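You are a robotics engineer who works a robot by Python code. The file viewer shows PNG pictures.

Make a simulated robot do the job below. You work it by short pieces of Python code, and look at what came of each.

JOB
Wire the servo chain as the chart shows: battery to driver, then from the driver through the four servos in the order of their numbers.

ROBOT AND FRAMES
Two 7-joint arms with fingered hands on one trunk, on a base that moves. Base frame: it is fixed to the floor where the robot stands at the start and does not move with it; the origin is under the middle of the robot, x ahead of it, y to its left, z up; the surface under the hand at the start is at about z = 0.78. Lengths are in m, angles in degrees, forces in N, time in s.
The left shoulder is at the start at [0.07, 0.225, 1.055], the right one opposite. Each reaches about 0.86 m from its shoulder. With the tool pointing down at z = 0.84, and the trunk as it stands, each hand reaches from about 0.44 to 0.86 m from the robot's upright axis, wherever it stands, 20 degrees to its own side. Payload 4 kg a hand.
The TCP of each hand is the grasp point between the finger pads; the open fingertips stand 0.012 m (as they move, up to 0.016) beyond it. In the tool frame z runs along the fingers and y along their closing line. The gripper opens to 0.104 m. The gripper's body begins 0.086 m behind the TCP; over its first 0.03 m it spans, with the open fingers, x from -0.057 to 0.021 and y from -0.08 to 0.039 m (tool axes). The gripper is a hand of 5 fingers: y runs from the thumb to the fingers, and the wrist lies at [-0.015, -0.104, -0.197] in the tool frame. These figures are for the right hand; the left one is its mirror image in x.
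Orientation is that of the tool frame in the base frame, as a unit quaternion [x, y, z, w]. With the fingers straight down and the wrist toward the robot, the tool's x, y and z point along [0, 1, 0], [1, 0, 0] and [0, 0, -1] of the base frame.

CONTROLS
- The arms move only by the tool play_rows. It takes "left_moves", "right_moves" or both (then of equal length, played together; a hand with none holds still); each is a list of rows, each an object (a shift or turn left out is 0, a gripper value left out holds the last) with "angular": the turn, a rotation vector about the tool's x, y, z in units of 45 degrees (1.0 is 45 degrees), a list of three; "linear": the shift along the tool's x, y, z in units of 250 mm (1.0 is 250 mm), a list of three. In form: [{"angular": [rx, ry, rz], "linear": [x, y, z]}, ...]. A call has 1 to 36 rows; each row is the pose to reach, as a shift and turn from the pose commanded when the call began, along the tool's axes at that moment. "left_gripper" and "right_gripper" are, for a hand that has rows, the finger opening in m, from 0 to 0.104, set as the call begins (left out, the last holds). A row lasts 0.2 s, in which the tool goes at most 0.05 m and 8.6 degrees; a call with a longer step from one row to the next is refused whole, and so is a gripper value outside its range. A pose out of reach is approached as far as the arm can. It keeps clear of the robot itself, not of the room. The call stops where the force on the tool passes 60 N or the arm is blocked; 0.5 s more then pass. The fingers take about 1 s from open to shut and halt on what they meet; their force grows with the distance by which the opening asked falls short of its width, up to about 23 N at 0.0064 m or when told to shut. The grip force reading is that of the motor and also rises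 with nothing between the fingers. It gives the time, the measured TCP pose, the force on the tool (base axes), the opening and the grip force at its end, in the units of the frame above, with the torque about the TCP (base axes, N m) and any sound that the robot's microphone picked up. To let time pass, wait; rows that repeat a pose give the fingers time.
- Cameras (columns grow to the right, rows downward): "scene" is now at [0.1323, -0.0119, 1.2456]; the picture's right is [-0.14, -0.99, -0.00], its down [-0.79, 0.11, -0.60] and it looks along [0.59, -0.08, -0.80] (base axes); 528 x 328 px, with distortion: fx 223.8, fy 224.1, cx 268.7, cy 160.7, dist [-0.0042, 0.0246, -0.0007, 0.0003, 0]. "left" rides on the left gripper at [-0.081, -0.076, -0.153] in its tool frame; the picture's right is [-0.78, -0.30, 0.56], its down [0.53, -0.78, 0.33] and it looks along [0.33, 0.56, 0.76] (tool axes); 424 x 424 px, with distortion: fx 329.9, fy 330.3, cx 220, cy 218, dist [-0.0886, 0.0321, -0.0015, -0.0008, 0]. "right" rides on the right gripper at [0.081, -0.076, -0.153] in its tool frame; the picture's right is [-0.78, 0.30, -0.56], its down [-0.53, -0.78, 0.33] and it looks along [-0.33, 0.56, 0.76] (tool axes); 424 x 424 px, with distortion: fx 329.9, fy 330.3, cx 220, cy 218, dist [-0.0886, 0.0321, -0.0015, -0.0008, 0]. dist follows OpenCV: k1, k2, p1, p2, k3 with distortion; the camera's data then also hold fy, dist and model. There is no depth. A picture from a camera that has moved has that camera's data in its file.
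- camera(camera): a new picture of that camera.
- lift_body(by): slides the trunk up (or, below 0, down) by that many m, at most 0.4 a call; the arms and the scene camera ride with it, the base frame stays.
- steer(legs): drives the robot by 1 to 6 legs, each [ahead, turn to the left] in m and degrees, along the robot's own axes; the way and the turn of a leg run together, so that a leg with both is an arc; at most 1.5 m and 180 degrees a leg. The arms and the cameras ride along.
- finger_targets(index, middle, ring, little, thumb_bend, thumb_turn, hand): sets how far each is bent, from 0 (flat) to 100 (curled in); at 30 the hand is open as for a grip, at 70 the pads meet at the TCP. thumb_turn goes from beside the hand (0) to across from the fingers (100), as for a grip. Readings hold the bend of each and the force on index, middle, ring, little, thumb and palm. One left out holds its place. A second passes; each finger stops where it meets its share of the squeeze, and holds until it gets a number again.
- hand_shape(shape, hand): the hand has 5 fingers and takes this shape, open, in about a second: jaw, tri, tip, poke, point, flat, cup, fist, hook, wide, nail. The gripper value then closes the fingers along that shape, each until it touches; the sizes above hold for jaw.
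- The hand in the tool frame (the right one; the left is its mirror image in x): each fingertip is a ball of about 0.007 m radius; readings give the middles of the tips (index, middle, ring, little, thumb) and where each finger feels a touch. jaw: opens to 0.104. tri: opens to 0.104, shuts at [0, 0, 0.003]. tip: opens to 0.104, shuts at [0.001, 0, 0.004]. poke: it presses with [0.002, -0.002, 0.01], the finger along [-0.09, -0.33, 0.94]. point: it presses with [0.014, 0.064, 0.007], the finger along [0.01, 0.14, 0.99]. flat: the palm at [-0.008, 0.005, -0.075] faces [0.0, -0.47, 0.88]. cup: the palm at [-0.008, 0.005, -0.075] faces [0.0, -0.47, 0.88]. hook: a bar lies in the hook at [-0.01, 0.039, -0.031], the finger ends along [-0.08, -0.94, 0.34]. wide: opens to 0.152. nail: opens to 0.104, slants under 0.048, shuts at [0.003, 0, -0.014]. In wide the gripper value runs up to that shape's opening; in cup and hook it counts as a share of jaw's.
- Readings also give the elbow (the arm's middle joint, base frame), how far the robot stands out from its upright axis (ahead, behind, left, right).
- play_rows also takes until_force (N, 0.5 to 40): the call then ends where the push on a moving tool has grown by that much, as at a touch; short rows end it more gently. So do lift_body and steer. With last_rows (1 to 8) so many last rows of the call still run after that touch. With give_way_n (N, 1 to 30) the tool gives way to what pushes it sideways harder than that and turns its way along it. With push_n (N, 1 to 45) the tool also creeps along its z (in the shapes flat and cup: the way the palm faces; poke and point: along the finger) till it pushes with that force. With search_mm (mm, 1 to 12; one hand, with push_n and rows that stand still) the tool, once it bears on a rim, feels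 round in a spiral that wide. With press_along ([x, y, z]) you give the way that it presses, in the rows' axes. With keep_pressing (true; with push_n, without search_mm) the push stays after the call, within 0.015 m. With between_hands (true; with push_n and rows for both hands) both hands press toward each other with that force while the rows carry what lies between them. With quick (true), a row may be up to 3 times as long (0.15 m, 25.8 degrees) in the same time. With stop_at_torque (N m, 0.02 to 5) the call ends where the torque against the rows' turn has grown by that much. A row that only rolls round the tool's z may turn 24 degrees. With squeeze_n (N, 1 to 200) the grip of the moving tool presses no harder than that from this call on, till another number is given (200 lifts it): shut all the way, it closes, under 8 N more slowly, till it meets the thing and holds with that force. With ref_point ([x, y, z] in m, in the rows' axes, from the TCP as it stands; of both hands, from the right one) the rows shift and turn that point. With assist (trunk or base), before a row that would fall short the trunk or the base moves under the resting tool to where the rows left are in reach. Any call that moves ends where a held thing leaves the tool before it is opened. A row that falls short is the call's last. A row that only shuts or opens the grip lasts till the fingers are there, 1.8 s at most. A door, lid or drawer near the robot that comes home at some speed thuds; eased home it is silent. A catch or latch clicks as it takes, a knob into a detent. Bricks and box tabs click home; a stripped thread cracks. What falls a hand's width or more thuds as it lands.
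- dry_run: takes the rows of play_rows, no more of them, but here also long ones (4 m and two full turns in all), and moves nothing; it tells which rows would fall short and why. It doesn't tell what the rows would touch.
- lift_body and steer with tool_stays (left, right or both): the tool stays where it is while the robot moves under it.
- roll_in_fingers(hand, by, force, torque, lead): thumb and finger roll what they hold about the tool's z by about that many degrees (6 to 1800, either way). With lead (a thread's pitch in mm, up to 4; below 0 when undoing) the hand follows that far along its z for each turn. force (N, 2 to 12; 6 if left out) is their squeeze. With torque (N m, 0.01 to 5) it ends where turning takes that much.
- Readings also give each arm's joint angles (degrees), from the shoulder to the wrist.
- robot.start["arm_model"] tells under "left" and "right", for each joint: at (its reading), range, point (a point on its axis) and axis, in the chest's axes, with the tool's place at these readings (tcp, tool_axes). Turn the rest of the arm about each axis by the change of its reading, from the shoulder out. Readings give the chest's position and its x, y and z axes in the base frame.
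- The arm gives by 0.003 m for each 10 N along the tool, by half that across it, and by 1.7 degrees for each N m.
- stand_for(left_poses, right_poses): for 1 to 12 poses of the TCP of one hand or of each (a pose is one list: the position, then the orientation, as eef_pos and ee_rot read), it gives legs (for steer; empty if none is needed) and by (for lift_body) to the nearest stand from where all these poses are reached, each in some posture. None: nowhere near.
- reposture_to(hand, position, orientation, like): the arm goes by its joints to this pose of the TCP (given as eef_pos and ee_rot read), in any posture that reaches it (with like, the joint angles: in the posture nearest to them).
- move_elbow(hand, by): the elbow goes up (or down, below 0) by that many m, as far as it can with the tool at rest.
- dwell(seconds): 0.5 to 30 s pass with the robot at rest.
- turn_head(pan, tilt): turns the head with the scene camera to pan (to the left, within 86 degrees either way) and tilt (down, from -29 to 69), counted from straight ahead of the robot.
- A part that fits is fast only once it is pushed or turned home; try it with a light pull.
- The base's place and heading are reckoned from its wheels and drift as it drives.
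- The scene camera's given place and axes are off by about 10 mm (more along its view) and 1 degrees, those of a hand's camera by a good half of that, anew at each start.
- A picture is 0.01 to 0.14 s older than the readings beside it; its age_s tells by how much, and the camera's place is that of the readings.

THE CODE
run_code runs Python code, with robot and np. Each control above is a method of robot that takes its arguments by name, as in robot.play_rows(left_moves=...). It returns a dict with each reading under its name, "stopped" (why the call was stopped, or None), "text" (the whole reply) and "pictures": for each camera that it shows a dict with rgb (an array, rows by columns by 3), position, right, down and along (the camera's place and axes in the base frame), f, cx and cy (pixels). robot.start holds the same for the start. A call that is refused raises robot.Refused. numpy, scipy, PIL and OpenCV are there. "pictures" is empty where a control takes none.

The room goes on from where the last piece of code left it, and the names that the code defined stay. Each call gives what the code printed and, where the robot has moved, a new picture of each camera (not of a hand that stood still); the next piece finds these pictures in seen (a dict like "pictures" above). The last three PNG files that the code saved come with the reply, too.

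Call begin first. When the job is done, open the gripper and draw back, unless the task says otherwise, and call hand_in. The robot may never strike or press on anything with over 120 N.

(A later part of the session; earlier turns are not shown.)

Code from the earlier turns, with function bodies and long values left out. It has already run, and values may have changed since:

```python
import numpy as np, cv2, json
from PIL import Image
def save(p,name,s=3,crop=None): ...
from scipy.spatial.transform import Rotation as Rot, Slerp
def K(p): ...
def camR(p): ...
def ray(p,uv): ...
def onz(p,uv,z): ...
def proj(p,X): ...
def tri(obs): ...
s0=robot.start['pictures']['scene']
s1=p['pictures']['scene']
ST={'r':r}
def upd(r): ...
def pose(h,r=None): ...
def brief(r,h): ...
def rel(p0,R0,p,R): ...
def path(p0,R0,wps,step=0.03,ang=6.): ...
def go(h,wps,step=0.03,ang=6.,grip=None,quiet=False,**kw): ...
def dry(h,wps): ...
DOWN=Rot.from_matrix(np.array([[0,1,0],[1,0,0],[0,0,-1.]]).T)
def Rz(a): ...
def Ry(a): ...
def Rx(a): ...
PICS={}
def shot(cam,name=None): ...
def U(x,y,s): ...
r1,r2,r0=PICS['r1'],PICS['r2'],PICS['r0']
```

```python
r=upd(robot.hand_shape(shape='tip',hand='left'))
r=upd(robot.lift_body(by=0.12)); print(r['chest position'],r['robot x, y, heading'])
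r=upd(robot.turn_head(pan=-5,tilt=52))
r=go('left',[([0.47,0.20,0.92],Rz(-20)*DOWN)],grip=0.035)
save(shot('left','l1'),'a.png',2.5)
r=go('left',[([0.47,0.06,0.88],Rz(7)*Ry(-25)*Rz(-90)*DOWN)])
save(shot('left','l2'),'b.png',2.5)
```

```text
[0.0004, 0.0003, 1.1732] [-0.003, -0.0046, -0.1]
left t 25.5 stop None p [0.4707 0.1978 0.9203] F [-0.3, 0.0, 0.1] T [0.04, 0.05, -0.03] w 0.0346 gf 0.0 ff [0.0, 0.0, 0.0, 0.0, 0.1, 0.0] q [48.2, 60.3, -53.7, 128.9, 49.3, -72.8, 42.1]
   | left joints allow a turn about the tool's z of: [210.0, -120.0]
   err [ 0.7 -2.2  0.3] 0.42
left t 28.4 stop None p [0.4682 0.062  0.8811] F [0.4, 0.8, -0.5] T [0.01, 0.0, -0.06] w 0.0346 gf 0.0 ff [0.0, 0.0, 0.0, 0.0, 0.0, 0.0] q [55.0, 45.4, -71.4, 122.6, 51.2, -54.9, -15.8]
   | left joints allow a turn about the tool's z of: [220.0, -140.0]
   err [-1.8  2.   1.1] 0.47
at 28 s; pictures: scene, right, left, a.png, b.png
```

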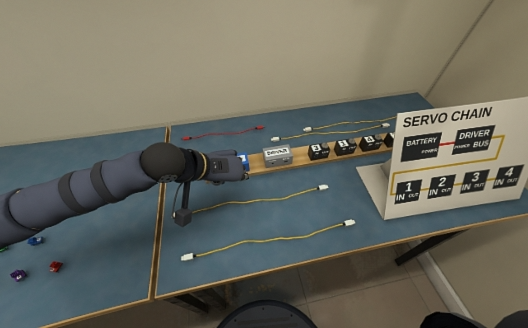

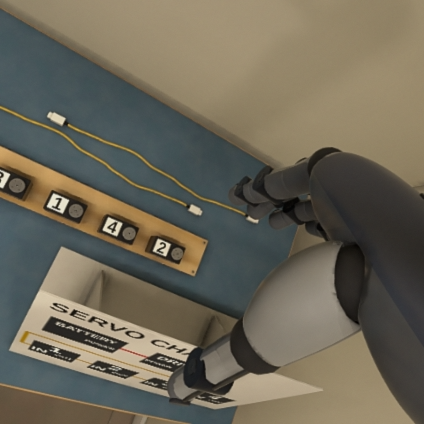

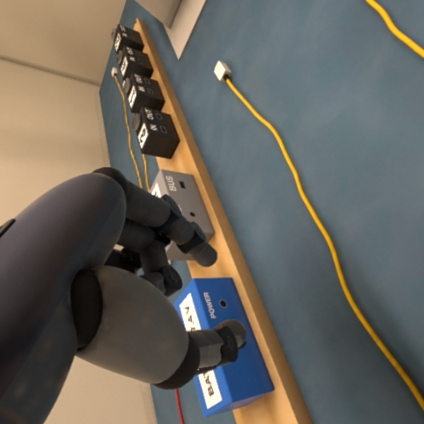

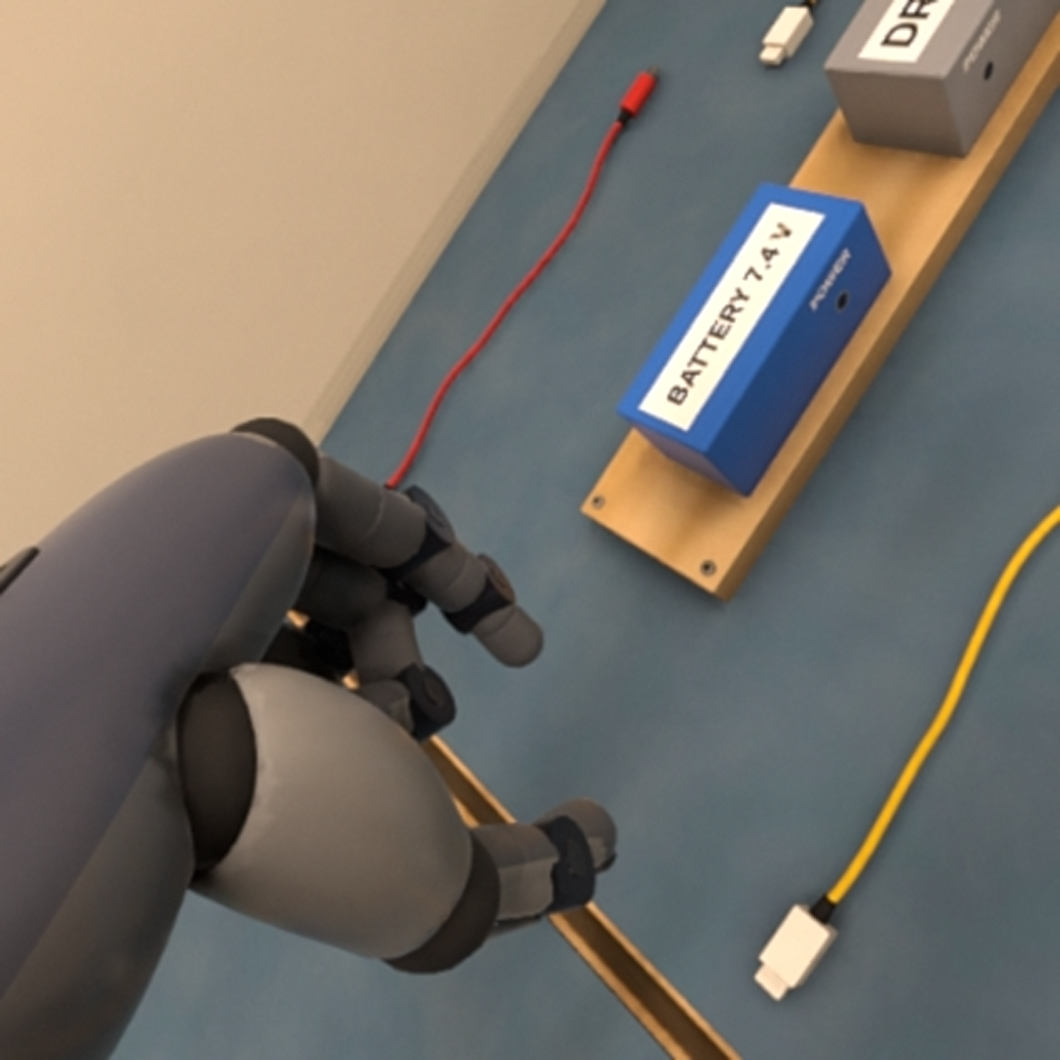

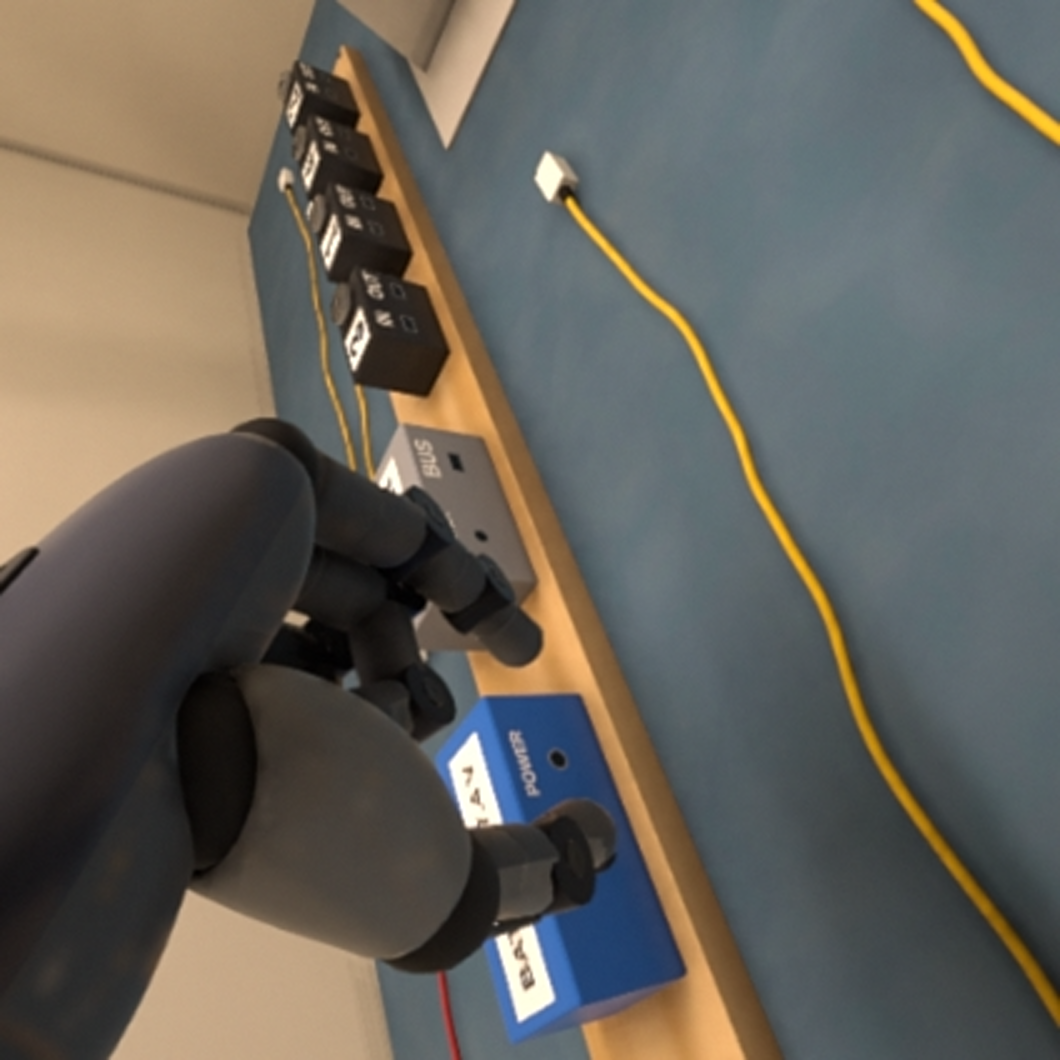

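```python
def camtool(p):
    Rt=p['tR']; return Rt.inv().apply(np.array(p['position'])-p['tp']), Rt.inv().as_matrix()@camR(p)
for k in ('l0','l1','l2','r0','r1','r2'): print(k,*[np.round(a,4).ravel() for a in camtool(PICS[k])])
Rv=Rz(45)*Ry(-25)*Rz(-90)*DOWN
r=go('left',[([0.53,-0.02,0.885],Rv)])
save(shot('left','l3'),'a.png',2.5)
r=go('left',[([0.55,-0.15,0.885],Rv)])
save(shot('left','l4'),'b.png',2.5)
```

```text
l0 [-0.0816 -0.078  -0.1542] [-0.7748  0.5363  0.335  -0.2957 -0.7756  0.5576  0.5589  0.3329  0.7594]
l1 [-0.0834 -0.0765 -0.1539] [-0.7762  0.5354  0.333  -0.2967 -0.7763  0.5562  0.5563  0.3329  0.7614]
l2 [-0.081  -0.0763 -0.1528] [-0.7752  0.5354  0.3352 -0.2945 -0.7757  0.5581  0.5589  0.3339  0.7591]
r0 [ 0.082  -0.0804 -0.1532] [-0.7766 -0.5333 -0.3354  0.2959 -0.7788  0.553  -0.5562  0.3301  0.7626]
r1 [ 0.0821 -0.077  -0.1534] [-0.7764 -0.5337 -0.3354  0.2944 -0.7774  0.5557 -0.5573  0.3327  0.7606]
r2 [ 0.0818 -0.0784 -0.1546] [-0.7747 -0.5367 -0.3345  0.2982 -0.7763  0.5553 -0.5577  0.3304  0.7614]
left t 30.4 stop None p [ 0.5311 -0.0215  0.8858] F [-0.5, -0.2, -0.1] T [0.0, 0.01, -0.01] w 0.0346 gf 0.0 ff [0.1, 0.0, 0.0, 0.1, 0.1, 0.0] q [54.7, 15.7, -70.2, 106.1, 20.1, -85.2, 22.5]
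   | left joints allow a turn about the tool's z of: [170.0, -80.0]
   err [ 1.1 -1.5  0.8] 0.26
left t 31.8 stop None p [ 0.5508 -0.1504  0.8842] F [-0.1, -0.2, 0.3] T [-0.01, 0.04, -0.02] w 0.0346 gf 0.0 ff [0.1, 0.0, 0.1, 0.0, 0.0, 0.1] q [62.9, -5.0, -77.4, 81.8, 21.3, -80.6, 27.5]
   | left joints allow a turn about the tool's z of: [80.0, -40.0]
   err [ 0.8 -0.4 -0.8] 0.37
at 32 s; pictures: scene, left, a.png, b.png
```

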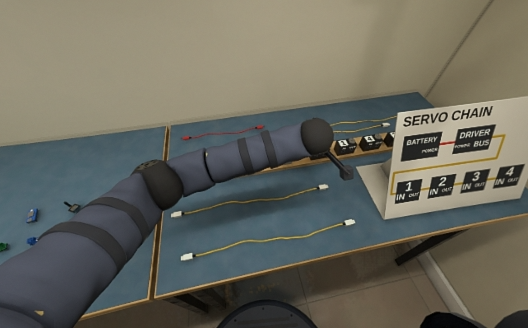

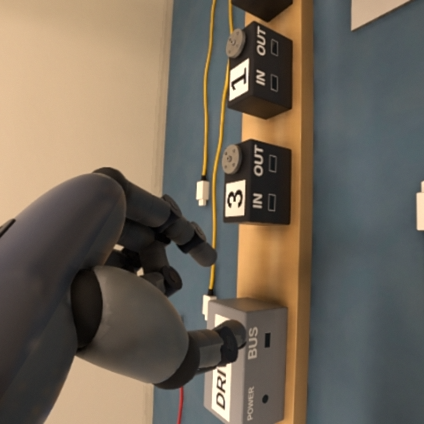

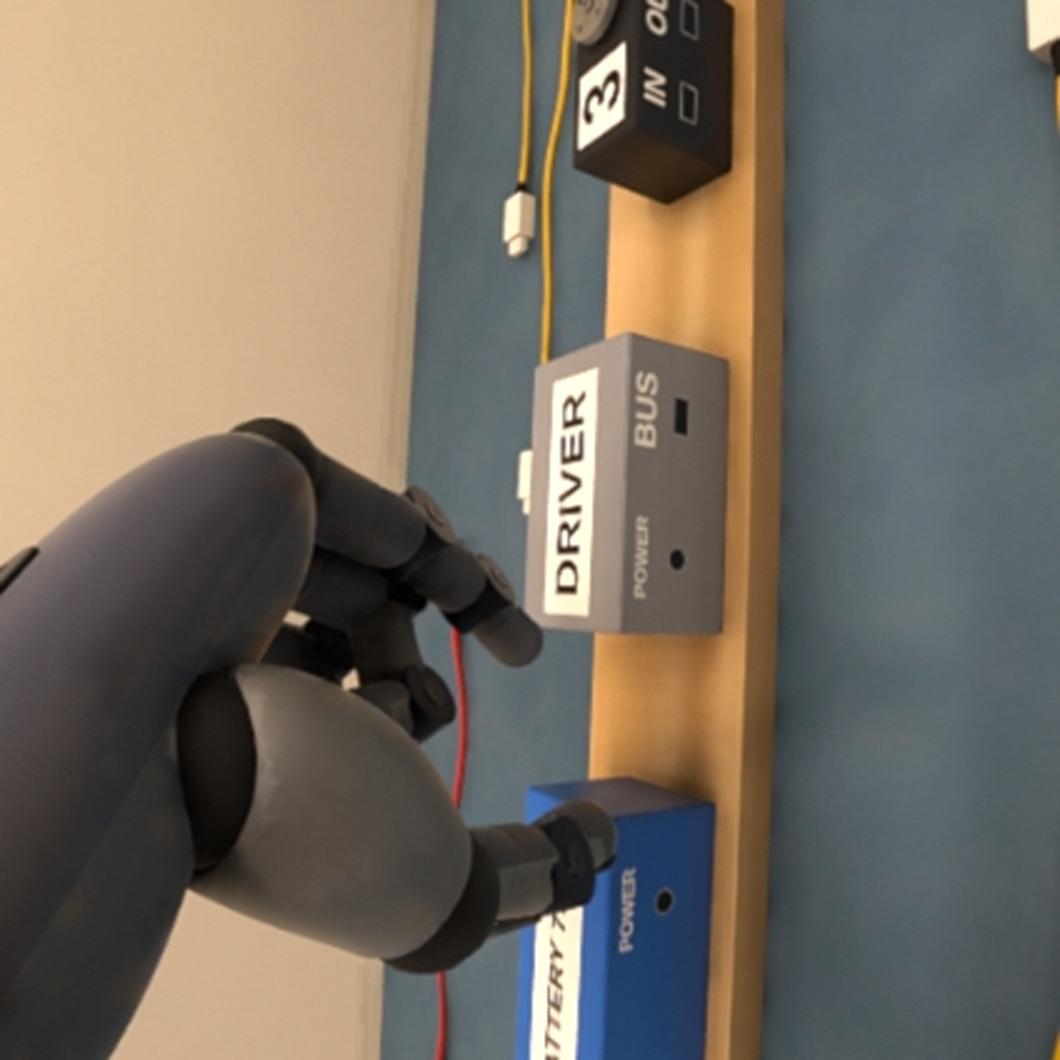

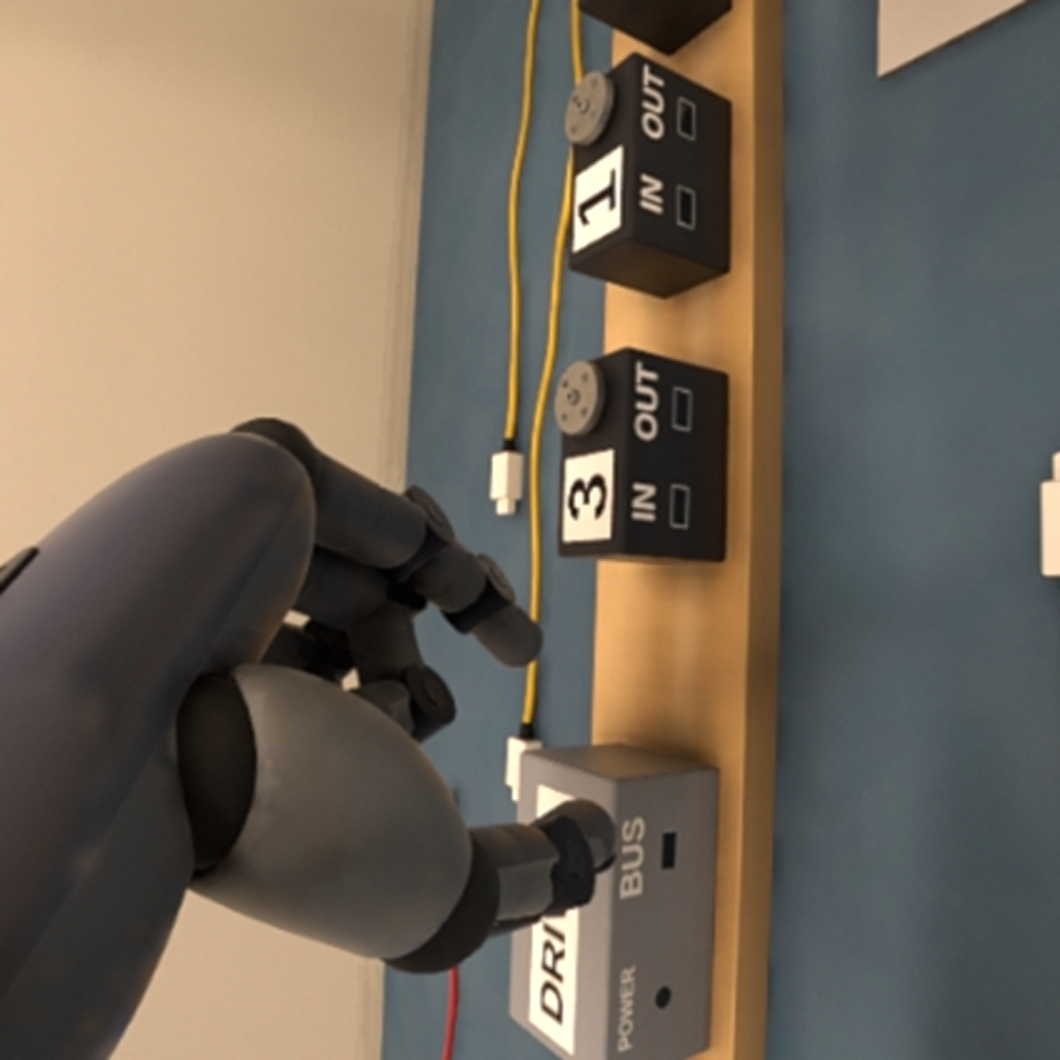

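```python
def crop(p,c,half=40,s=10,name=None,marks=None,grid=True):
    x0,y0=int(round(c[0]-half)),int(round(c[1]-half))
    M=np.array([[s,0,-x0*s],[0,s,-y0*s]],float)
    im=cv2.warpAffine(p['rgb'],M,(2*half*s,2*half*s),flags=cv2.INTER_CUBIC).copy()
    if grid:
        for x in range((x0//10+1)*10,x0+2*half,10):
            cv2.line(im,((x-x0)*s,0),((x-x0)*s,8),(0,255,0),1); cv2.putText(im,str(x),((x-x0)*s-12,22),0,.4,(0,255,0),1)
        for y in range((y0//10+1)*10,y0+2*half,10):
            cv2.line(im,(0,(y-y0)*s),(8,(y-y0)*s),(0,255,0),1); cv2.putText(im,str(y),(10,(y-y0)*s+4),0,.4,(0,255,0),1)
    for m in (marks or []):
        m=np.atleast_2d(m); q=((m-[x0,y0])*s).round().astype(np.int32)
        if len(q)==1: cv2.drawMarker(im,tuple(map(int,q[0])),(255,0,255),cv2.MARKER_CROSS,10,1)
        else: cv2.polylines(im,[q],False,(255,0,255),1,cv2.LINE_AA)
    if name: Image.fromarray(im).save(name)
    return im
r=go('left',[([0.50,-0.13,0.885],Rz(20)*Ry(-10)*Rz(-90)*DOWN),([0.49,-0.17,0.84],Rz(20)*Ry(-10)*Rz(-90)*DOWN)])
save(shot('left','l5'),'a.png',2.5)
r=go('left',[([0.47,-0.05,0.90],Rz(-60)*DOWN),([0.47,0.25,0.90],Rz(7)*DOWN),([0.46,0.25,0.835],Rz(7)*DOWN)])
save(shot('left','l6'),'b.png',2.5)
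```

```text
left t 33.8 stop None p [ 0.4883 -0.1692  0.84  ] F [1.3, 0.2, 0.0] T [0.02, 0.0, -0.01] w 0.0346 gf 0.1 ff [0.0, 0.1, 0.0, 0.0, 0.1, 0.0] q [59.1, 3.1, -78.1, 86.9, 43.4, -61.4, 8.4]
   | left joints allow a turn about the tool's z of: [80.0, -70.0]
   err [-1.7  0.8  0. ] 0.44
left t 38.3 stop None p [0.4584 0.2513 0.8352] F [-0.1, -1.5, -0.4] T [-0.01, 0.03, 0.02] w 0.0346 gf 0.1 ff [0.0, 0.0, 0.1, 0.0, 0.0, 0.0] q [35.9, 62.3, -58.5, 127.7, 26.2, -74.8, 70.6]
   | left joints allow a turn about the tool's z of: [230.0, -100.0]
   err [-1.6  1.3  0.2] 0.41
at 38 s; pictures: scene, left, a.png, b.png
```

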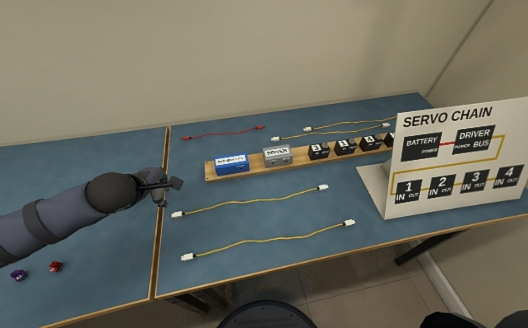

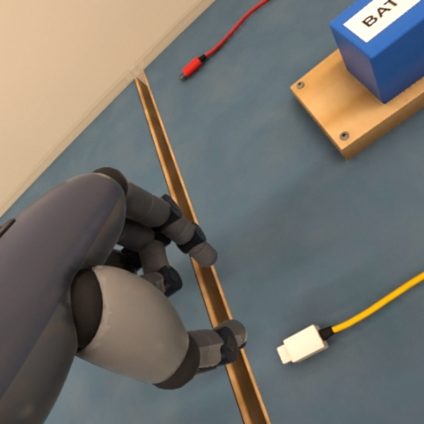

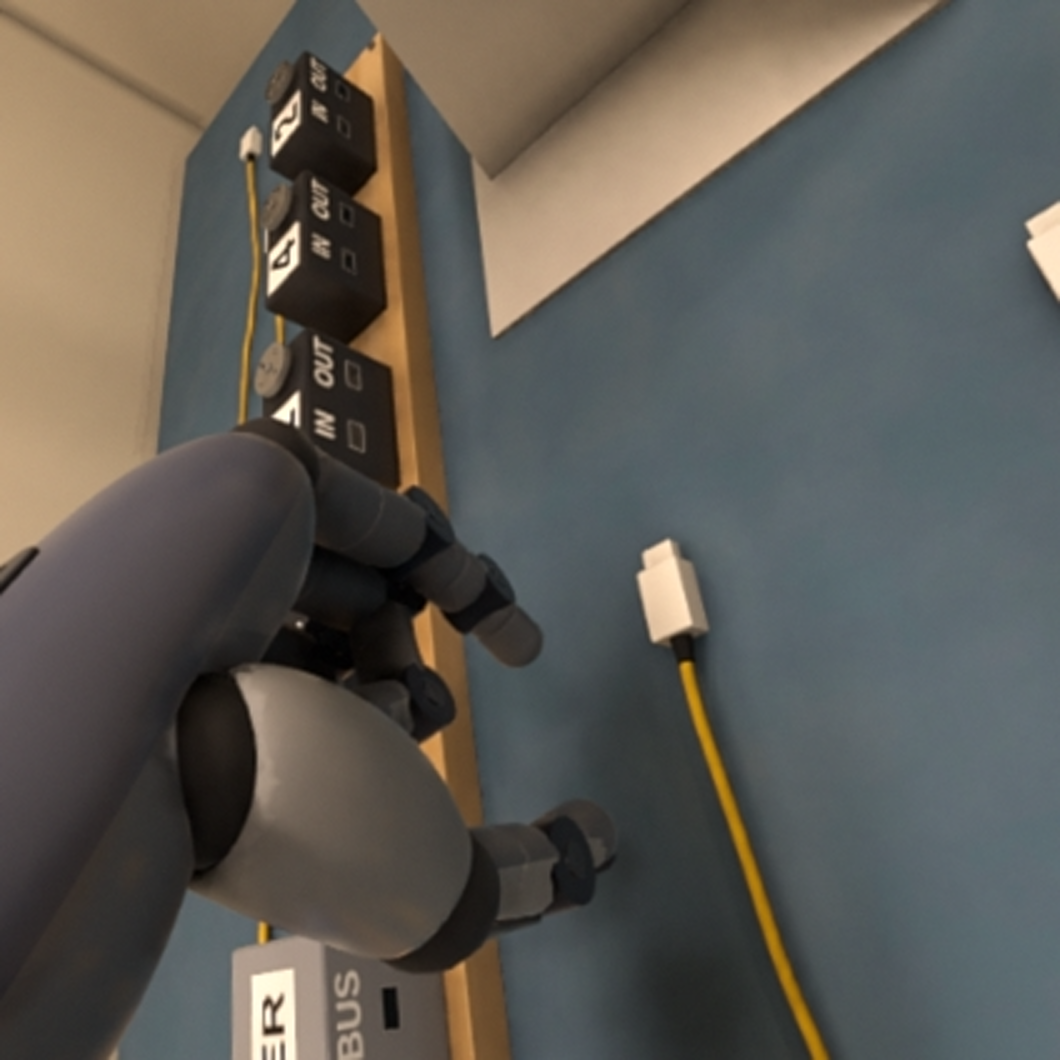

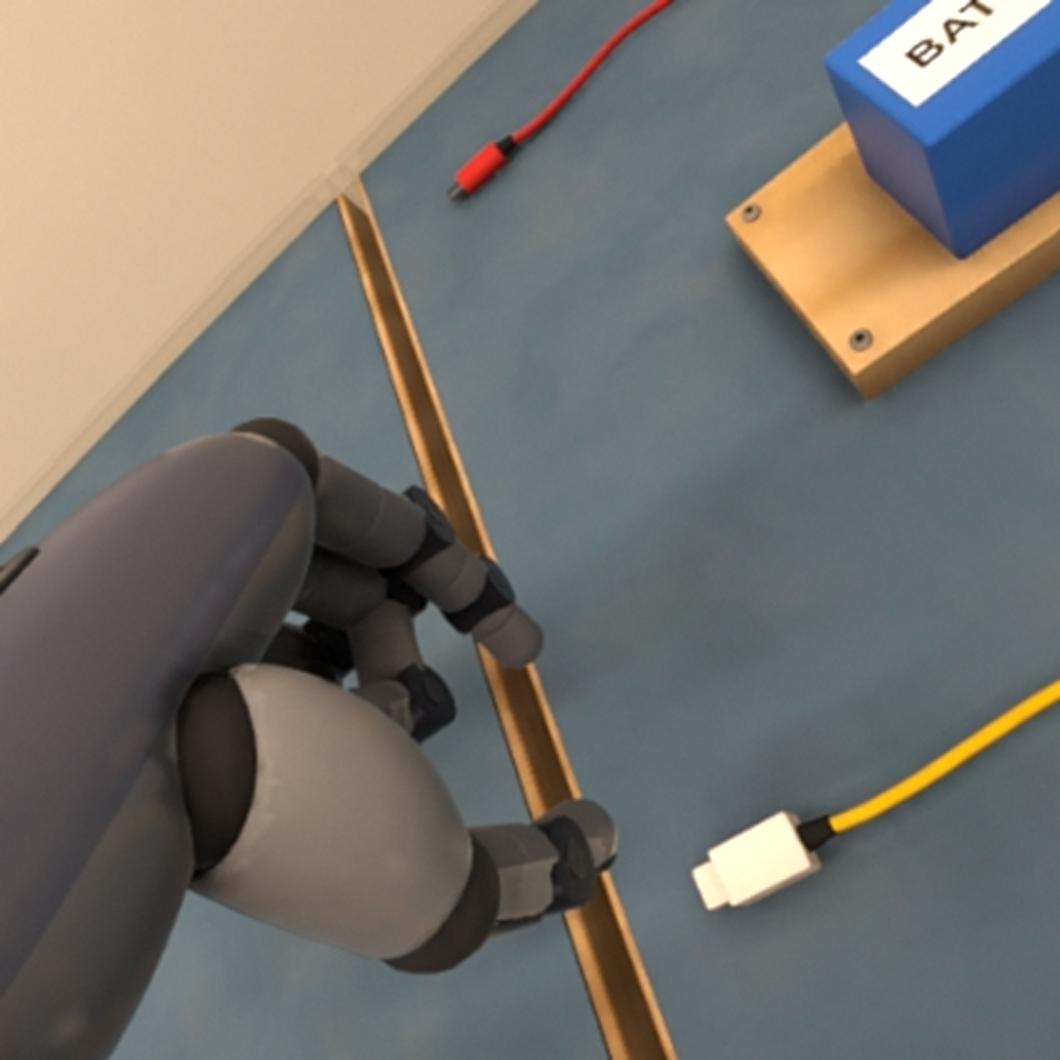

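```python
from scipy.optimize import least_squares
OBS={
'l1':dict(scFL=(709,568),scBL=(598,501),bat=(842,301),drvP=(989,71),blBL=(639,410),blFL=(686,430),blBR=(771,203),blFR=(824,215),bbFL=(748,493),bbFR=(891,272),dbFL=(963,155),dlFL=(915,63),dlBL=(859,58)),
'l2':dict(bat=(558,759),drvP=(482,536),BUS=(456,462),I3=(409,324),O3=(397,290),I1=(377,228),O1=(367,203),bbFL=(686,974),bbFR=(581,694),dbFL=(537,586),dbFR=(482,436),blFL=(555,1008),blFR=(475,731),sBL=(446,148)),
'l3':dict(bat=(665,902),drvP=(677,560),BUS=(681,416),I3=(688,104),O3=(689,20),dlFR=(598,367),dlFL=(589,617),dlBL=(544,613),dbFR=(727,359),dbFL=(721,633),bbFR=(715,802)),
'l4':dict(drvP=(663,997),BUS=(669,851),I3=(680,506),O3=(682,409),I1=(686,208),O1=(687,119),dbFR=(719,769),sBL=(880,77)),
'l5':dict(BUS=(391,1008),I1=(357,436),O1=(353,374),I4=(349,260),O4=(347,213),I2=(344,125),O2=(343,91),sBL=(494,338),dlFR=(294,968)),
'l6':dict(scFL=(861,339),scBL=(752,212),blBL=(858,61),blFL=(916,106),bbFL=(962,257)),
}
OBS={k:{n:U(*v,2.5) for n,v in d.items()} for k,d in OBS.items()}
def corr(p,m,d=np.zeros(6)):
    q=dict(p); R=camR(p); u_,_,vt=np.linalg.svd(R); R=u_@vt
    pos=np.array(p['position'])+R@m[:3]+d[:3]
    R=Rot.from_rotvec(d[3:]).as_matrix()@R@Rot.from_rotvec(m[3:]).as_matrix()
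    q.update(position=pos,right=R[:,0],down=R[:,1],along=R[:,2]); return q
def BA(OBS,sp=0.0005,sr=0.0015,src=None):
    names=sorted({n for d in OBS.values() for n in d if sum(n in e for e in OBS.values())>1})
    ks=list(OBS); P={k:(src(PICS[k]) if src else PICS[k]) for k in ks}
    X0=np.array([tri([(P[k],OBS[k][n]) for k in ks if n in OBS[k]])[0] for n in names])
    def f(x,show=False):
        m={'left':x[:6],'right':x[6:12]}; D=x[12:12+6*len(ks)].reshape(-1,6); X=dict(zip(names,x[12+6*len(ks):].reshape(-1,3)))
        res=[]
        for k,d in zip(ks,D):
            ns=[n for n in OBS[k] if n in X]
            e=proj(corr(P[k],m[P[k]['cam']],d),np.array([X[n] for n in ns]))-np.array([OBS[k][n] for n in ns])
            if show: print(k,'rms',np.sqrt((e**2).mean()).round(2),'max',ns[np.abs(e).max(1).argmax()],np.abs(e).max().round(1),'d mm',(d[:3]*1000).round(1),np.degrees(d[3:]).round(2))
            res+= [e.ravel()/0.4,d[:3]/sp,d[3:]/sr]
        res+=[x[:3]/.005,x[3:6]/.01,x[6:9]/.005,x[9:12]/.01]
        return np.concatenate(res)
    s=least_squares(f,np.r_[np.zeros(12+6*len(ks)),X0.ravel()],x_scale=1e-3)
    f(s.x,True); C=np.linalg.inv(s.jac.T@s.jac)
    print('cost',s.cost,'mount',s.x[:12],'sd',np.sqrt(np.diag(C))[:12])
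    M={'left':s.x[:6],'right':s.x[6:12]}
    return M,dict(zip(names,s.x[12+6*len(ks):].reshape(-1,3))),{k:corr(P[k],M[P[k]['cam']],d) for k,d in zip(ks,s.x[12:12+6*len(ks)].reshape(-1,6))}
M,X,PC=BA(OBS)
for n in X: print(n,X[n])
CT={}
for h in ('left','right'):
    a=[camtool(p) for k,p in PICS.items() if p['cam']==h]
    CT[h]=(np.mean([x[0] for x in a],0),Rot.from_matrix([x[1] for x in a]).mean().as_matrix()); print(CT[h])
def fromtool(p):
    q=dict(p); c,R=CT[p['cam']]; R=p['tR'].as_matrix()@R
    q.update(position=p['tp']+p['tR'].apply(c),right=R[:,0],down=R[:,1],along=R[:,2]); return q
_=BA(OBS,src=fromtool)
```

```text
l1 rms 0.3 max dbFL 0.8 d mm [-0.4  1.1  0.2] [0.13 0.02 0.09]
l2 rms 0.27 max dbFL 0.8 d mm [ 0.1 -0.4 -0.5] [-0.03  0.05  0.01]
l3 rms 0.2 max dbFL 0.7 d mm [-0.2 -0.2 -0.3] [ 0.    0.04 -0.07]
l4 rms 0.11 max dbFR 0.2 d mm [0.1 0.4 0.1] [ 0.06 -0.02  0.03]
l5 rms 0.14 max sBL 0.4 d mm [-0.1 -0.2  0.2] [-0.03 -0.   -0.03]
l6 rms 0.16 max bbFL 0.4 d mm [ 0.4 -0.6  0.3] [-0.08 -0.06 -0.03]
cost 27.727480295015166 mount [ 0.0005 -0.0038  0.0002  0.0048  0.0054  0.0019  0.      0.      0.      0.     -0.     -0.    ] sd [0.0016 0.0011 0.0017 0.004  0.0029 0.0025 0.005  0.005  0.005  0.01   0.01   0.01  ]
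BUS [ 0.5715 -0.1022  0.8201]
I1 [ 0.5982 -0.297   0.8211]
I3 [ 0.5857 -0.204   0.8203]
O1 [ 0.6024 -0.3268  0.8215]
O3 [ 0.5893 -0.2332  0.821 ]
bat [0.5513 0.0434 0.8196]
bbFL [0.5432 0.1189 0.7979]
bbFR [0.5573 0.0166 0.7979]
blBL [0.5723 0.1215 0.8453]
blFL [0.5504 0.1179 0.8438]
blFR [0.5654 0.0266 0.8417]
dbFL [ 0.5647 -0.0365  0.7987]
dbFR [ 0.5754 -0.1243  0.7998]
dlBL [ 0.6008 -0.0353  0.842 ]
dlFL [ 0.5772 -0.0383  0.8415]
dlFR [ 0.5869 -0.1141  0.8425]
drvP [ 0.5658 -0.0586  0.8195]
sBL [ 0.5568 -0.3378  0.7867]
scBL [0.5985 0.1591 0.7987]
scFL [0.5339 0.1504 0.8005]
(array([-0.0818, -0.0767, -0.1537]), array([[-0.7759,  0.535 ,  0.3343],
       [-0.2957, -0.7766,  0.5564],
       [ 0.5572,  0.3328,  0.7607]]))
(array([ 0.082 , -0.0786, -0.1537]), array([[-0.7758, -0.5346, -0.3351],
       [ 0.2962, -0.7776,  0.5547],
       [-0.5571,  0.3311,  0.7616]]))
l1 rms 0.31 max dbFL 0.8 d mm [-0.4  0.7  0.3] [0.08 0.02 0.06]
l2 rms 0.28 max dbFL 0.8 d mm [ 0.1 -0.4 -0.3] [-0.07  0.03 -0.01]
l3 rms 0.2 max dbFL 0.7 d mm [-0.2  0.1 -0.4] [ 0.06  0.06 -0.05]
l4 rms 0.12 max drvP 0.2 d mm [ 0.1  0.1 -0.1] [-0.02 -0.02  0.05]
l5 rms 0.15 max sBL 0.3 d mm [ 0.  -0.1  0.3] [ 0.02 -0.02 -0.04]
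l6 rms 0.16 max bbFL 0.3 d mm [ 0.3 -0.3  0.2] [-0.06 -0.04 -0.01]
cost 25.383398182672344 mount [ 0.0014 -0.0025  0.0013  0.006   0.0071  0.0028 -0.     -0.     -0.      0.     -0.      0.    ] sd [0.0016 0.0011 0.0017 0.004  0.0029 0.0025 0.005  0.005  0.005  0.01   0.01   0.01  ]
at 38 s; pictures: none, as the robot has not moved
```

```python
AM=robot.start['arm_model']
def _rot(a,t):
    x,y,z=a;c,s=np.cos(t),np.sin(t);C=1-c
    return np.array([[c+x*x*C,x*y*C-z*s,x*z*C+y*s],[y*x*C+z*s,c+y*y*C,y*z*C-x*s],[z*x*C-y*s,z*y*C+x*s,c+z*z*C]])
AMn={h:dict(at=np.array(a['at']),pt=np.array(a['point']),ax=np.array([np.array(v)/np.linalg.norm(v) for v in a['axis']]),tcp=np.array(a['tcp']),R=Rot.from_matrix(np.array(a['tool_axes']).T).as_matrix(),rg=np.array(a['range'])) for h,a in AM.items()}
def fk(h,q):
    a=AMn[h];R=np.eye(3);t=np.zeros(3);P=[];A=[]
    for i in range(7):
        P.append(R@a['pt'][i]+t);A.append(R@a['ax'][i])
        Ri=_rot(a['ax'][i],np.radians(q[i]-a['at'][i])); t=t+R@(a['pt'][i]-Ri@a['pt'][i]); R=R@Ri
    return R@a['tcp']+t,R@a['R'],np.array(P),np.array(A)
def chest(r=None):
    r=r or ST['r']; return np.array(r['chest position']),np.array(r['chest axes']).T
r=ST['r']
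for h in ('left','right'):
    p_,R_,P_,A_=fk(h,r[h+'_joint angles']); c,Rc=chest()
    print(h,Rc@p_+c,r[h+'_eef_pos'],Rc@P_[3]+c,r[h+'_elbow'],np.linalg.norm(P_[3]-P_[1]),np.linalg.norm(P_[5]-P_[3]))
TH=7.86; OB=np.array([0.5982,-0.297,0.]); RB=Rz(TH)
def toB(x): return RB.inv().apply(np.array(x)-OB)
def frB(x): return RB.apply(np.array(x,float))+OB
l5=PC['l5'];l2=PC['l2']
print('gusset foot',toB(onz(l5,U(492,178,2.5),.787)),toB(onz(r2,U(277,695,2.5),.787)),toB(onz(r1,U(184,933,2.5),.787)),toB(onz(r1,U(551,1038,2.5),.787)))
def onv(p,uv,v):
    o=toB(p['position']);d=RB.inv().apply(ray(p,uv)); return o+d*(v-o[1])/d[1]
vg=toB(onz(l5,U(492,178,2.5),.787))[1]
print('gusset edge',onv(l5,U(357,0,2.5),vg),onv(r2,U(281,850,2.5),vg),onv(r1,U(215,1055,2.5),vg))
for n in ('bat','drvP','BUS','I3','O3','I1','O1','sBL','scFL'): print(n,toB(X[n]))
def onu(p,uv,u):
    o=toB(p['position']);d=RB.inv().apply(ray(p,uv)); return o+d*(u-o[0])/d[0]
for n in ('I4','O4','I2','O2'): print(n,onu(l5,OBS['l5'][n],0))
crop(PC['l6'],(303,343),32,14,'a.png'); crop(PC['l5'],(268,240),32,14,'b.png'); crop(PC['l6'],(193,67),24,18,'c.png');
```

```text
left [0.4598 0.2497 0.8341] [0.4584, 0.2513, 0.8352] [0.1775 0.5087 1.0438] [0.176, 0.5094, 1.0444] 0.3306308373854419 0.31071532975207844
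right [ 0.6002 -0.4178  1.2601] [0.5994, -0.4166, 1.2609] [ 0.3195 -0.4045  1.2972] [0.3168, -0.4053, 1.2987] 0.3305728577423821 0.31059707343302795
gusset foot [-0.0595 -0.1184  0.787 ] [-0.0586 -0.1175  0.787 ] [-0.0574 -0.1188  0.787 ] [-0.0679 -0.3656  0.787 ]
gusset edge [-0.0841 -0.1184  0.8761] [-0.1065 -0.1184  0.9535] [-0.0972 -0.1184  0.9225]
bat [0.0001 0.3436 0.8196]
drvP [0.0005 0.2406 0.8195]
BUS [0.0002 0.1966 0.8201]
I3 [0.0003 0.0939 0.8203]
O3 [-0.0001  0.0644  0.821 ]
I1 [-0.     -0.      0.8211]
O1 [ 0.0001 -0.0301  0.8215]
sBL [-0.0466 -0.0347  0.7867]
scFL [-0.0025  0.452   0.8005]
I4 [ 0.     -0.0947  0.8216]
O4 [ 0.     -0.1249  0.8218]
I2 [ 0.     -0.1895  0.8219]
O2 [-0.     -0.2178  0.8219]
at 38 s; pictures: a.png, b.png, c.png
```

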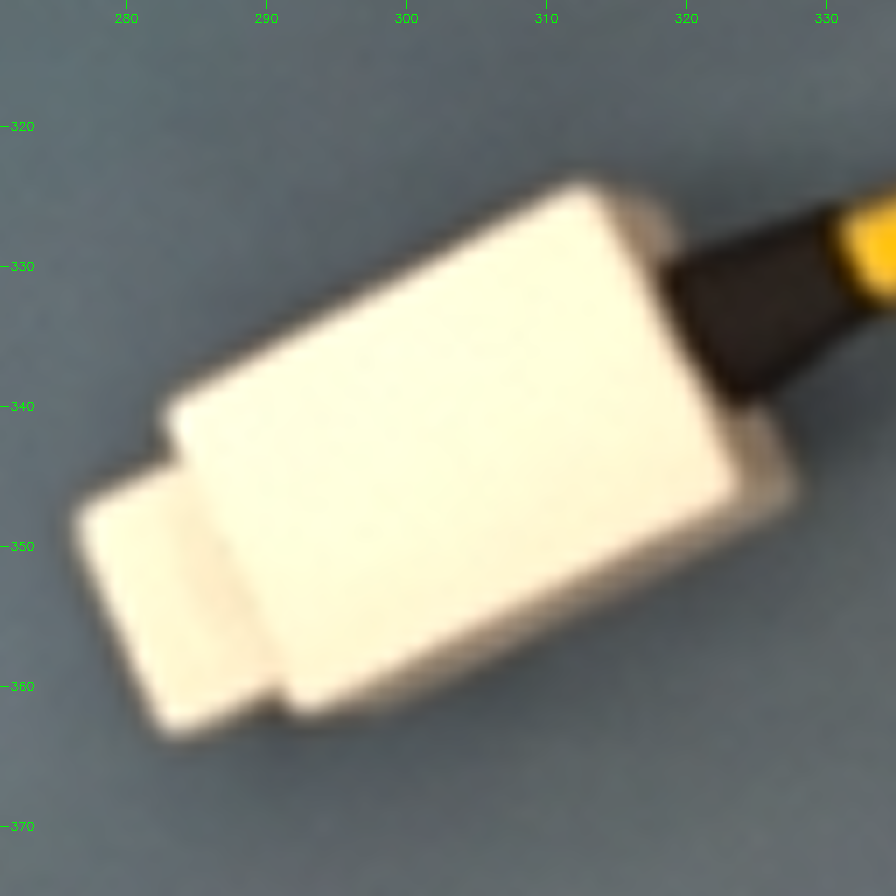

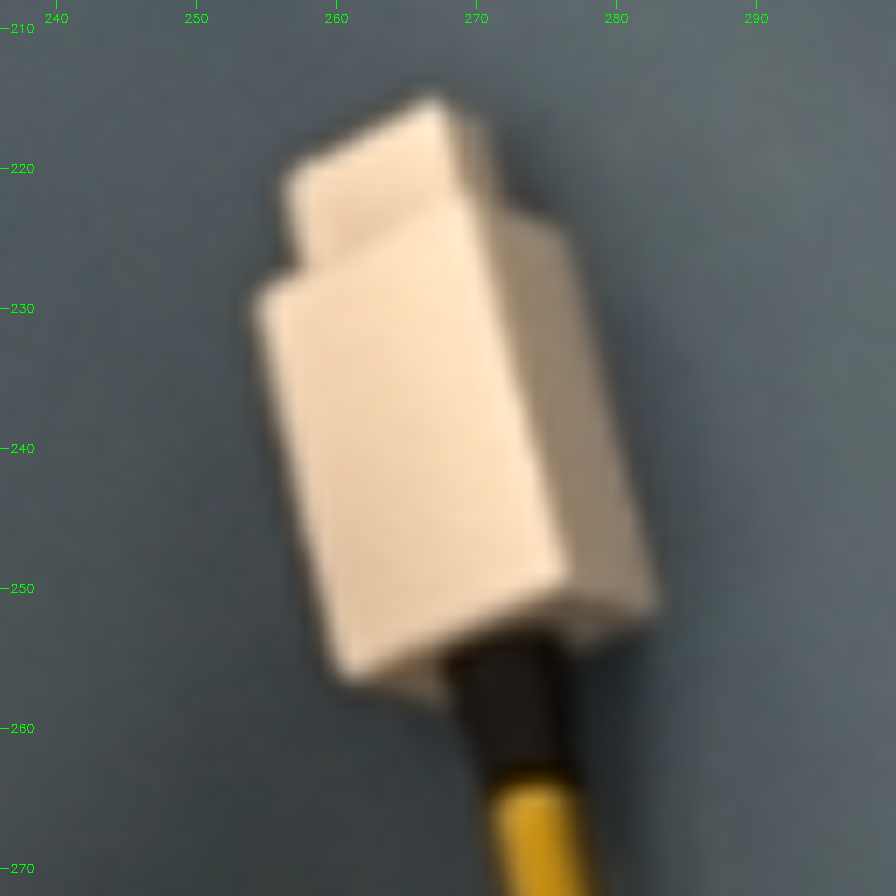

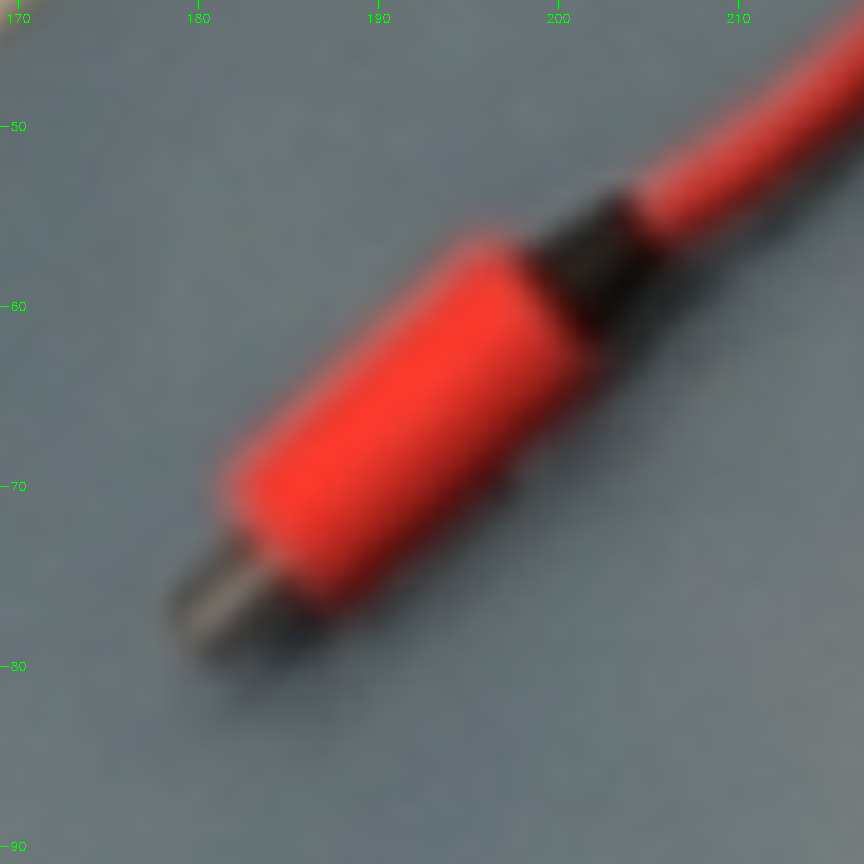

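```python
ZT=0.785
def plugpts(d):
    L,W,H,n,w,h=d
    return dict(FL=[0,W/2,H/2],FR=[0,-W/2,H/2],RL=[-L,W/2,H/2],RR=[-L,-W/2,H/2],bRL=[-L,W/2,-H/2],bRR=[-L,-W/2,-H/2],bFL=[0,W/2,-H/2],bFR=[0,-W/2,-H/2],nL=[n,w/2,h/2],nR=[n,-w/2,h/2],bnL=[n,w/2,-h/2],bnR=[n,-w/2,-h/2])
o6=dict(FR=(282.7,340.2),RR=(312.7,323.6),RL=(324,346),FL=(292.3,362.6),bRL=(328.3,347),nR=(276,347.7),nL=(283,364))
o5=dict(FL=(254.2,229),RL=(260.5,257),RR=(276.7,249.5),FR=(269.5,221.5),bRR=(283.3,251.5),bFR=(276.5,224),nL=(256.3,220.5),nR=(267.3,214.3),bnR=(271,216.5))
def f(x):
    pp=plugpts(x[:6]);res=[]
    for p,o,y in ((PC['l6'],o6,x[6:9]),(PC['l5'],o5,x[9:12])):
        P=Rz(y[2]).apply([pp[k] for k in o])+[y[0],y[1],ZT+x[2]/2]
        res.append((proj(p,P)-np.array(list(o.values()))).ravel())
    return np.concatenate(res)
s=least_squares(f,[.022,.015,.009,.006,.01,.005,.42,.23,95,.48,-.21,-85]);print(s.x,np.abs(s.fun).max())
for uv in ((179.5,78.5),(184,73.5),(199,59.5),(205,54.5),(195.5,55.5),(202.5,63)): print(onz(PC['l6'],uv,ZT+.005))
for uv in ((655,69),(648,78),(627,110)): print(onz(PC['l1'],U(*uv,2.5),ZT+.005))
for uv in ((660,559),):pass
print('sock',[onu(PC['l4'],U(*uv,2.5),0) for uv in ((672,485),(690,486),(688,528),(670,527))])
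print('servo',[onu(PC['l4'],U(*uv,2.5),0) for uv in ((628,348),(727,374),(724,561),(617,557))])
```

```text
[  0.0215   0.0139   0.0084   0.0067   0.0103   0.0046   0.4214   0.2351  98.4431   0.4859  -0.2187 -82.0049] 0.49420180916902723
[0.7232 0.2668 0.79  ]
[0.7256 0.2598 0.79  ]
[0.7291 0.2377 0.79  ]
[0.7296 0.2292 0.79  ]
[0.7401 0.2403 0.79  ]
[0.7194 0.2349 0.79  ]
[ 0.7701 -0.0426  0.79  ]
[ 0.77   -0.0364  0.79  ]
[ 0.7669 -0.0148  0.79  ]
sock [array([0.    , 0.088 , 0.8241]), array([0.    , 0.0874, 0.8168]), array([0.    , 0.1003, 0.8171]), array([-0.    ,  0.1006,  0.8244])]
servo [array([0.    , 0.0499, 0.8427]), array([0.    , 0.0496, 0.802 ]), array([0.    , 0.1093, 0.8014]), array([0.    , 0.1109, 0.8441])]
at 38 s; pictures: none, as the robot has not moved
```

```python
print('TL',onv(r2,U(68,790,2.5),-.0347),onv(r0,(191,228),-.0347),onv(s0,U(1237,156,3),-.0347),onv(s1,U(829,243,3),-.0347))
print('FL',onv(r0,(66,384),-.0347),toB(onz(r0,(66,384),.787)),toB(onz(s0,U(1183,560,3),.787)))
def seg(a,b,n): return np.linspace(np.array(a,float),np.array(b,float),n)
def mksign(top=(-.088,1.042)):
    S=[seg((-.24,v,.787),(top[0],v,top[1]),31) for v in np.arange(-.0347,-.46,-.01)]
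    for v in (-.118,-.368):
        for t in np.linspace(0,1,8): S.append(seg((-.058-.12*t,v,.787),(-.117,v,.99),22))
    return np.vstack(S)
SIGN=mksign()
from scipy.spatial import cKDTree
SK=cKDTree(SIGN)
def spheres(h,q,c=None,Rc=None):
    if c is None: c,Rc=chest()
    p,R,P,A=fk(h,q); s=1 if h=='right' else -1
    out={'upper':(seg(P[1],P[3],8),.058),'fore':(seg(P[3],P[5],14),.047),'wrist':(P[5][None],.042)}
    T=lambda L:(np.array(L)*[s,1,1])@R.T+p
    out['cam']=(T([[.086,-.084,-.165]]),.027)
    out['stalk']=(T(seg((.08,-.08,-.165),(0,-.07,-.155),5)),.012)
    out['palm']=(T([[-.015,-.07,-.15],[-.015,-.04,-.115],[-.015,-.005,-.095]]),.042)
    out['fing']=(T([[0,.03,-.05],[0,.025,-.02],[0,-.03,-.02],[0,-.04,-.05],[-.04,.02,-.06]]),.014)
    return {k:(v@Rc.T+c,rad) for k,(v,rad) in out.items()}
def clear(h,q=None,c=None,Rc=None):
    q=ST['r'][h+'_joint angles'] if q is None else q
    o={}
    for k,(v,rad) in spheres(h,q,c,Rc).items():
        b=toB(v); o[k]=round(float(SK.query(b)[0].min()-rad),3)
    sp=spheres(h,q,c,Rc); o['wallR']=round(float(min(toB(v)[:,1].min()-rad for v,rad in sp.values())+.52),3)
    o['table']=round(float(min(sp[k][0][:,2].min()-sp[k][1] for k in ('upper','fore','cam'))-.785),3)
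    return o
def ik(h,p,R,q0,c=None,Rc=None,it=40):
    if c is None: c,Rc=chest()
    pt=Rc.T@(np.array(p)-c);Rt=Rc.T@R.as_matrix();q=np.array(q0,float);rg=AMn[h]['rg']
    for i in range(it):
        pp,RR,P,A=fk(h,q); e=np.r_[pt-pp,.2*Rot.from_matrix(Rt@RR.T).as_rotvec()]
        if np.linalg.norm(e)<2e-4: break
        J=np.vstack([np.cross(A,pp-P).T,.2*A.T])
        dq=J.T@np.linalg.solve(J@J.T+1e-4*np.eye(6),e); dq*=min(1,.25/np.abs(dq).max())
        q=np.clip(q+np.degrees(dq),rg[:,0],rg[:,1])
    return q,np.linalg.norm(e)
def predict(h,wps,show=True):
    p0,R0=pose(h);q=ST['r'][h+'_joint angles'];mn={};em=0
    for p,R in path(p0,R0,wps,.02,5):
        q,e=ik(h,p,R,q);em=max(em,e)
        for k,v in clear(h,q).items(): mn[k]=min(mn.get(k,9),v)
    if show: print(h,'pred q',q.round(0),'err',round(em,4),mn)
    return mn
def OR(h,pitch=0,yaw=0):
    # nose along +u (turned by yaw), hand leaning toward the nose by pitch
    return Rz(TH+yaw)*Ry(pitch)*Rz(90 if h=='right' else -90)*DOWN
w=[([0.55,-0.12,1.2],Rz(20)*DOWN),([0.53,-0.02,0.93],OR('right',-10,-30))]
predict('right',w);print(dry('right',w))
```

```text
TL [-0.0603 -0.0347  1.1587] [-0.0858 -0.0347  1.0433] [-0.0877 -0.0347  1.0234] [-0.0908 -0.0347  1.0294]
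FL [-0.2385 -0.0347  0.7516] [-0.2377 -0.0278  0.787 ] [-0.2463 -0.0102  0.787 ]
right pred q [ 71.  33. -74. 105.  66. -62.  -1.] err 0.0001 {'upper': 0.116, 'fore': 0.101, 'wrist': 0.211, 'cam': 0.288, 'stalk': 0.26, 'palm': 0.221, 'fing': 0.213, 'wallR': 0.36, 'table': 0.241}
every row is in reach
right fingertips at the last pose, as now bent (base frame): [[0.545, 0.034, 0.926], [0.561, 0.029, 0.928], [0.576, 0.023, 0.934], [0.586, 0.016, 0.956], [0.507, -0.077, 0.928]]
at 38 s; pictures: scene
```

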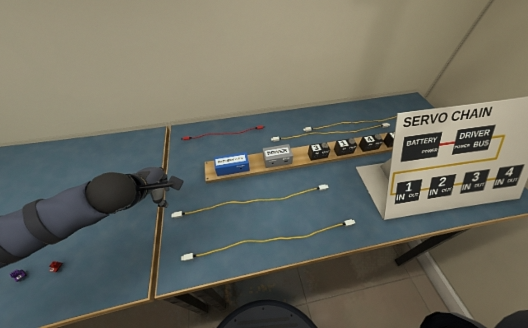

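```python
r=go('left',[([0.48,0.30,0.95],Rz(-30)*DOWN)],quiet=True)
r=upd(robot.hand_shape(shape='tip',hand='right'))
r=go('right',w,grip=0.035);print(clear('right'),r['right_elbow'])
save(shot('right','r3'),'a.png',2.5)
r=go('right',[([0.55,-0.04,0.885],OR('right',-25,-35))]);print(clear('right'),r['right_elbow'])
save(shot('right','r4'),'b.png',2.5)
r=go('right',[([0.53,-0.09,0.875],OR('right',5,0))]);print(clear('right'),r['right_elbow'])
save(shot('right','r5'),'c.png',2.5)
```

```text
right t 45.8 stop None p [ 0.5291 -0.0209  0.9306] F [-0.3, 0.6, -0.9] T [0.03, -0.05, 0.0] w 0.0373 gf 0.1 ff [0.0, 0.0, 0.0, 0.0, 0.1, 0.1] q [70.9, 33.2, -74.5, 104.8, 66.7, -61.6, -1.1]
   | right joints allow a turn about the tool's z of: [90.0, -170.0]
   err [-0.9 -0.9  0.6] 0.46
{'upper': 0.117, 'fore': 0.101, 'wrist': 0.208, 'cam': 0.286, 'stalk': 0.26, 'palm': 0.223, 'fing': 0.278, 'wallR': 0.405, 'table': 0.243} [0.342, -0.3872, 1.0856]
right t 46.7 stop None p [ 0.5505 -0.0403  0.8855] F [-0.4, 0.4, -0.5] T [-0.02, 0.0, -0.02] w 0.0373 gf 0.0 ff [0.1, 0.0, 0.1, 0.0, 0.1, 0.0] q [65.4, 33.9, -79.5, 109.2, 39.3, -60.1, 9.0]
   | right joints allow a turn about the tool's z of: [120.0, -190.0]
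   err [ 0.5 -0.3  0.5] 0.29
{'upper': 0.114, 'fore': 0.1, 'wrist': 0.212, 'cam': 0.289, 'stalk': 0.263, 'palm': 0.224, 'fing': 0.274, 'wallR': 0.403, 'table': 0.185} [0.3307, -0.395, 1.0596]
right t 48.8 stop None p [ 0.5299 -0.0878  0.8753] F [-0.2, -0.4, 0.5] T [0.02, 0.01, 0.01] w 0.0373 gf 0.1 ff [0.0, 0.1, 0.0, 0.0, 0.0, 0.0] q [69.2, 33.3, -75.4, 79.7, 106.0, -72.2, -57.6]
   | right joints allow a turn about the tool's z of: [210.0, -120.0]
   err [-0.1  2.2  0.3] 0.34
{'upper': 0.115, 'fore': 0.038, 'wrist': 0.127, 'cam': 0.141, 'stalk': 0.159, 'palm': 0.155, 'fing': 0.221, 'wallR': 0.405, 'table': 0.234} [0.3418, -0.3917, 1.0795]
at 49 s; pictures: scene, right, left, a.png, b.png, c.png
```

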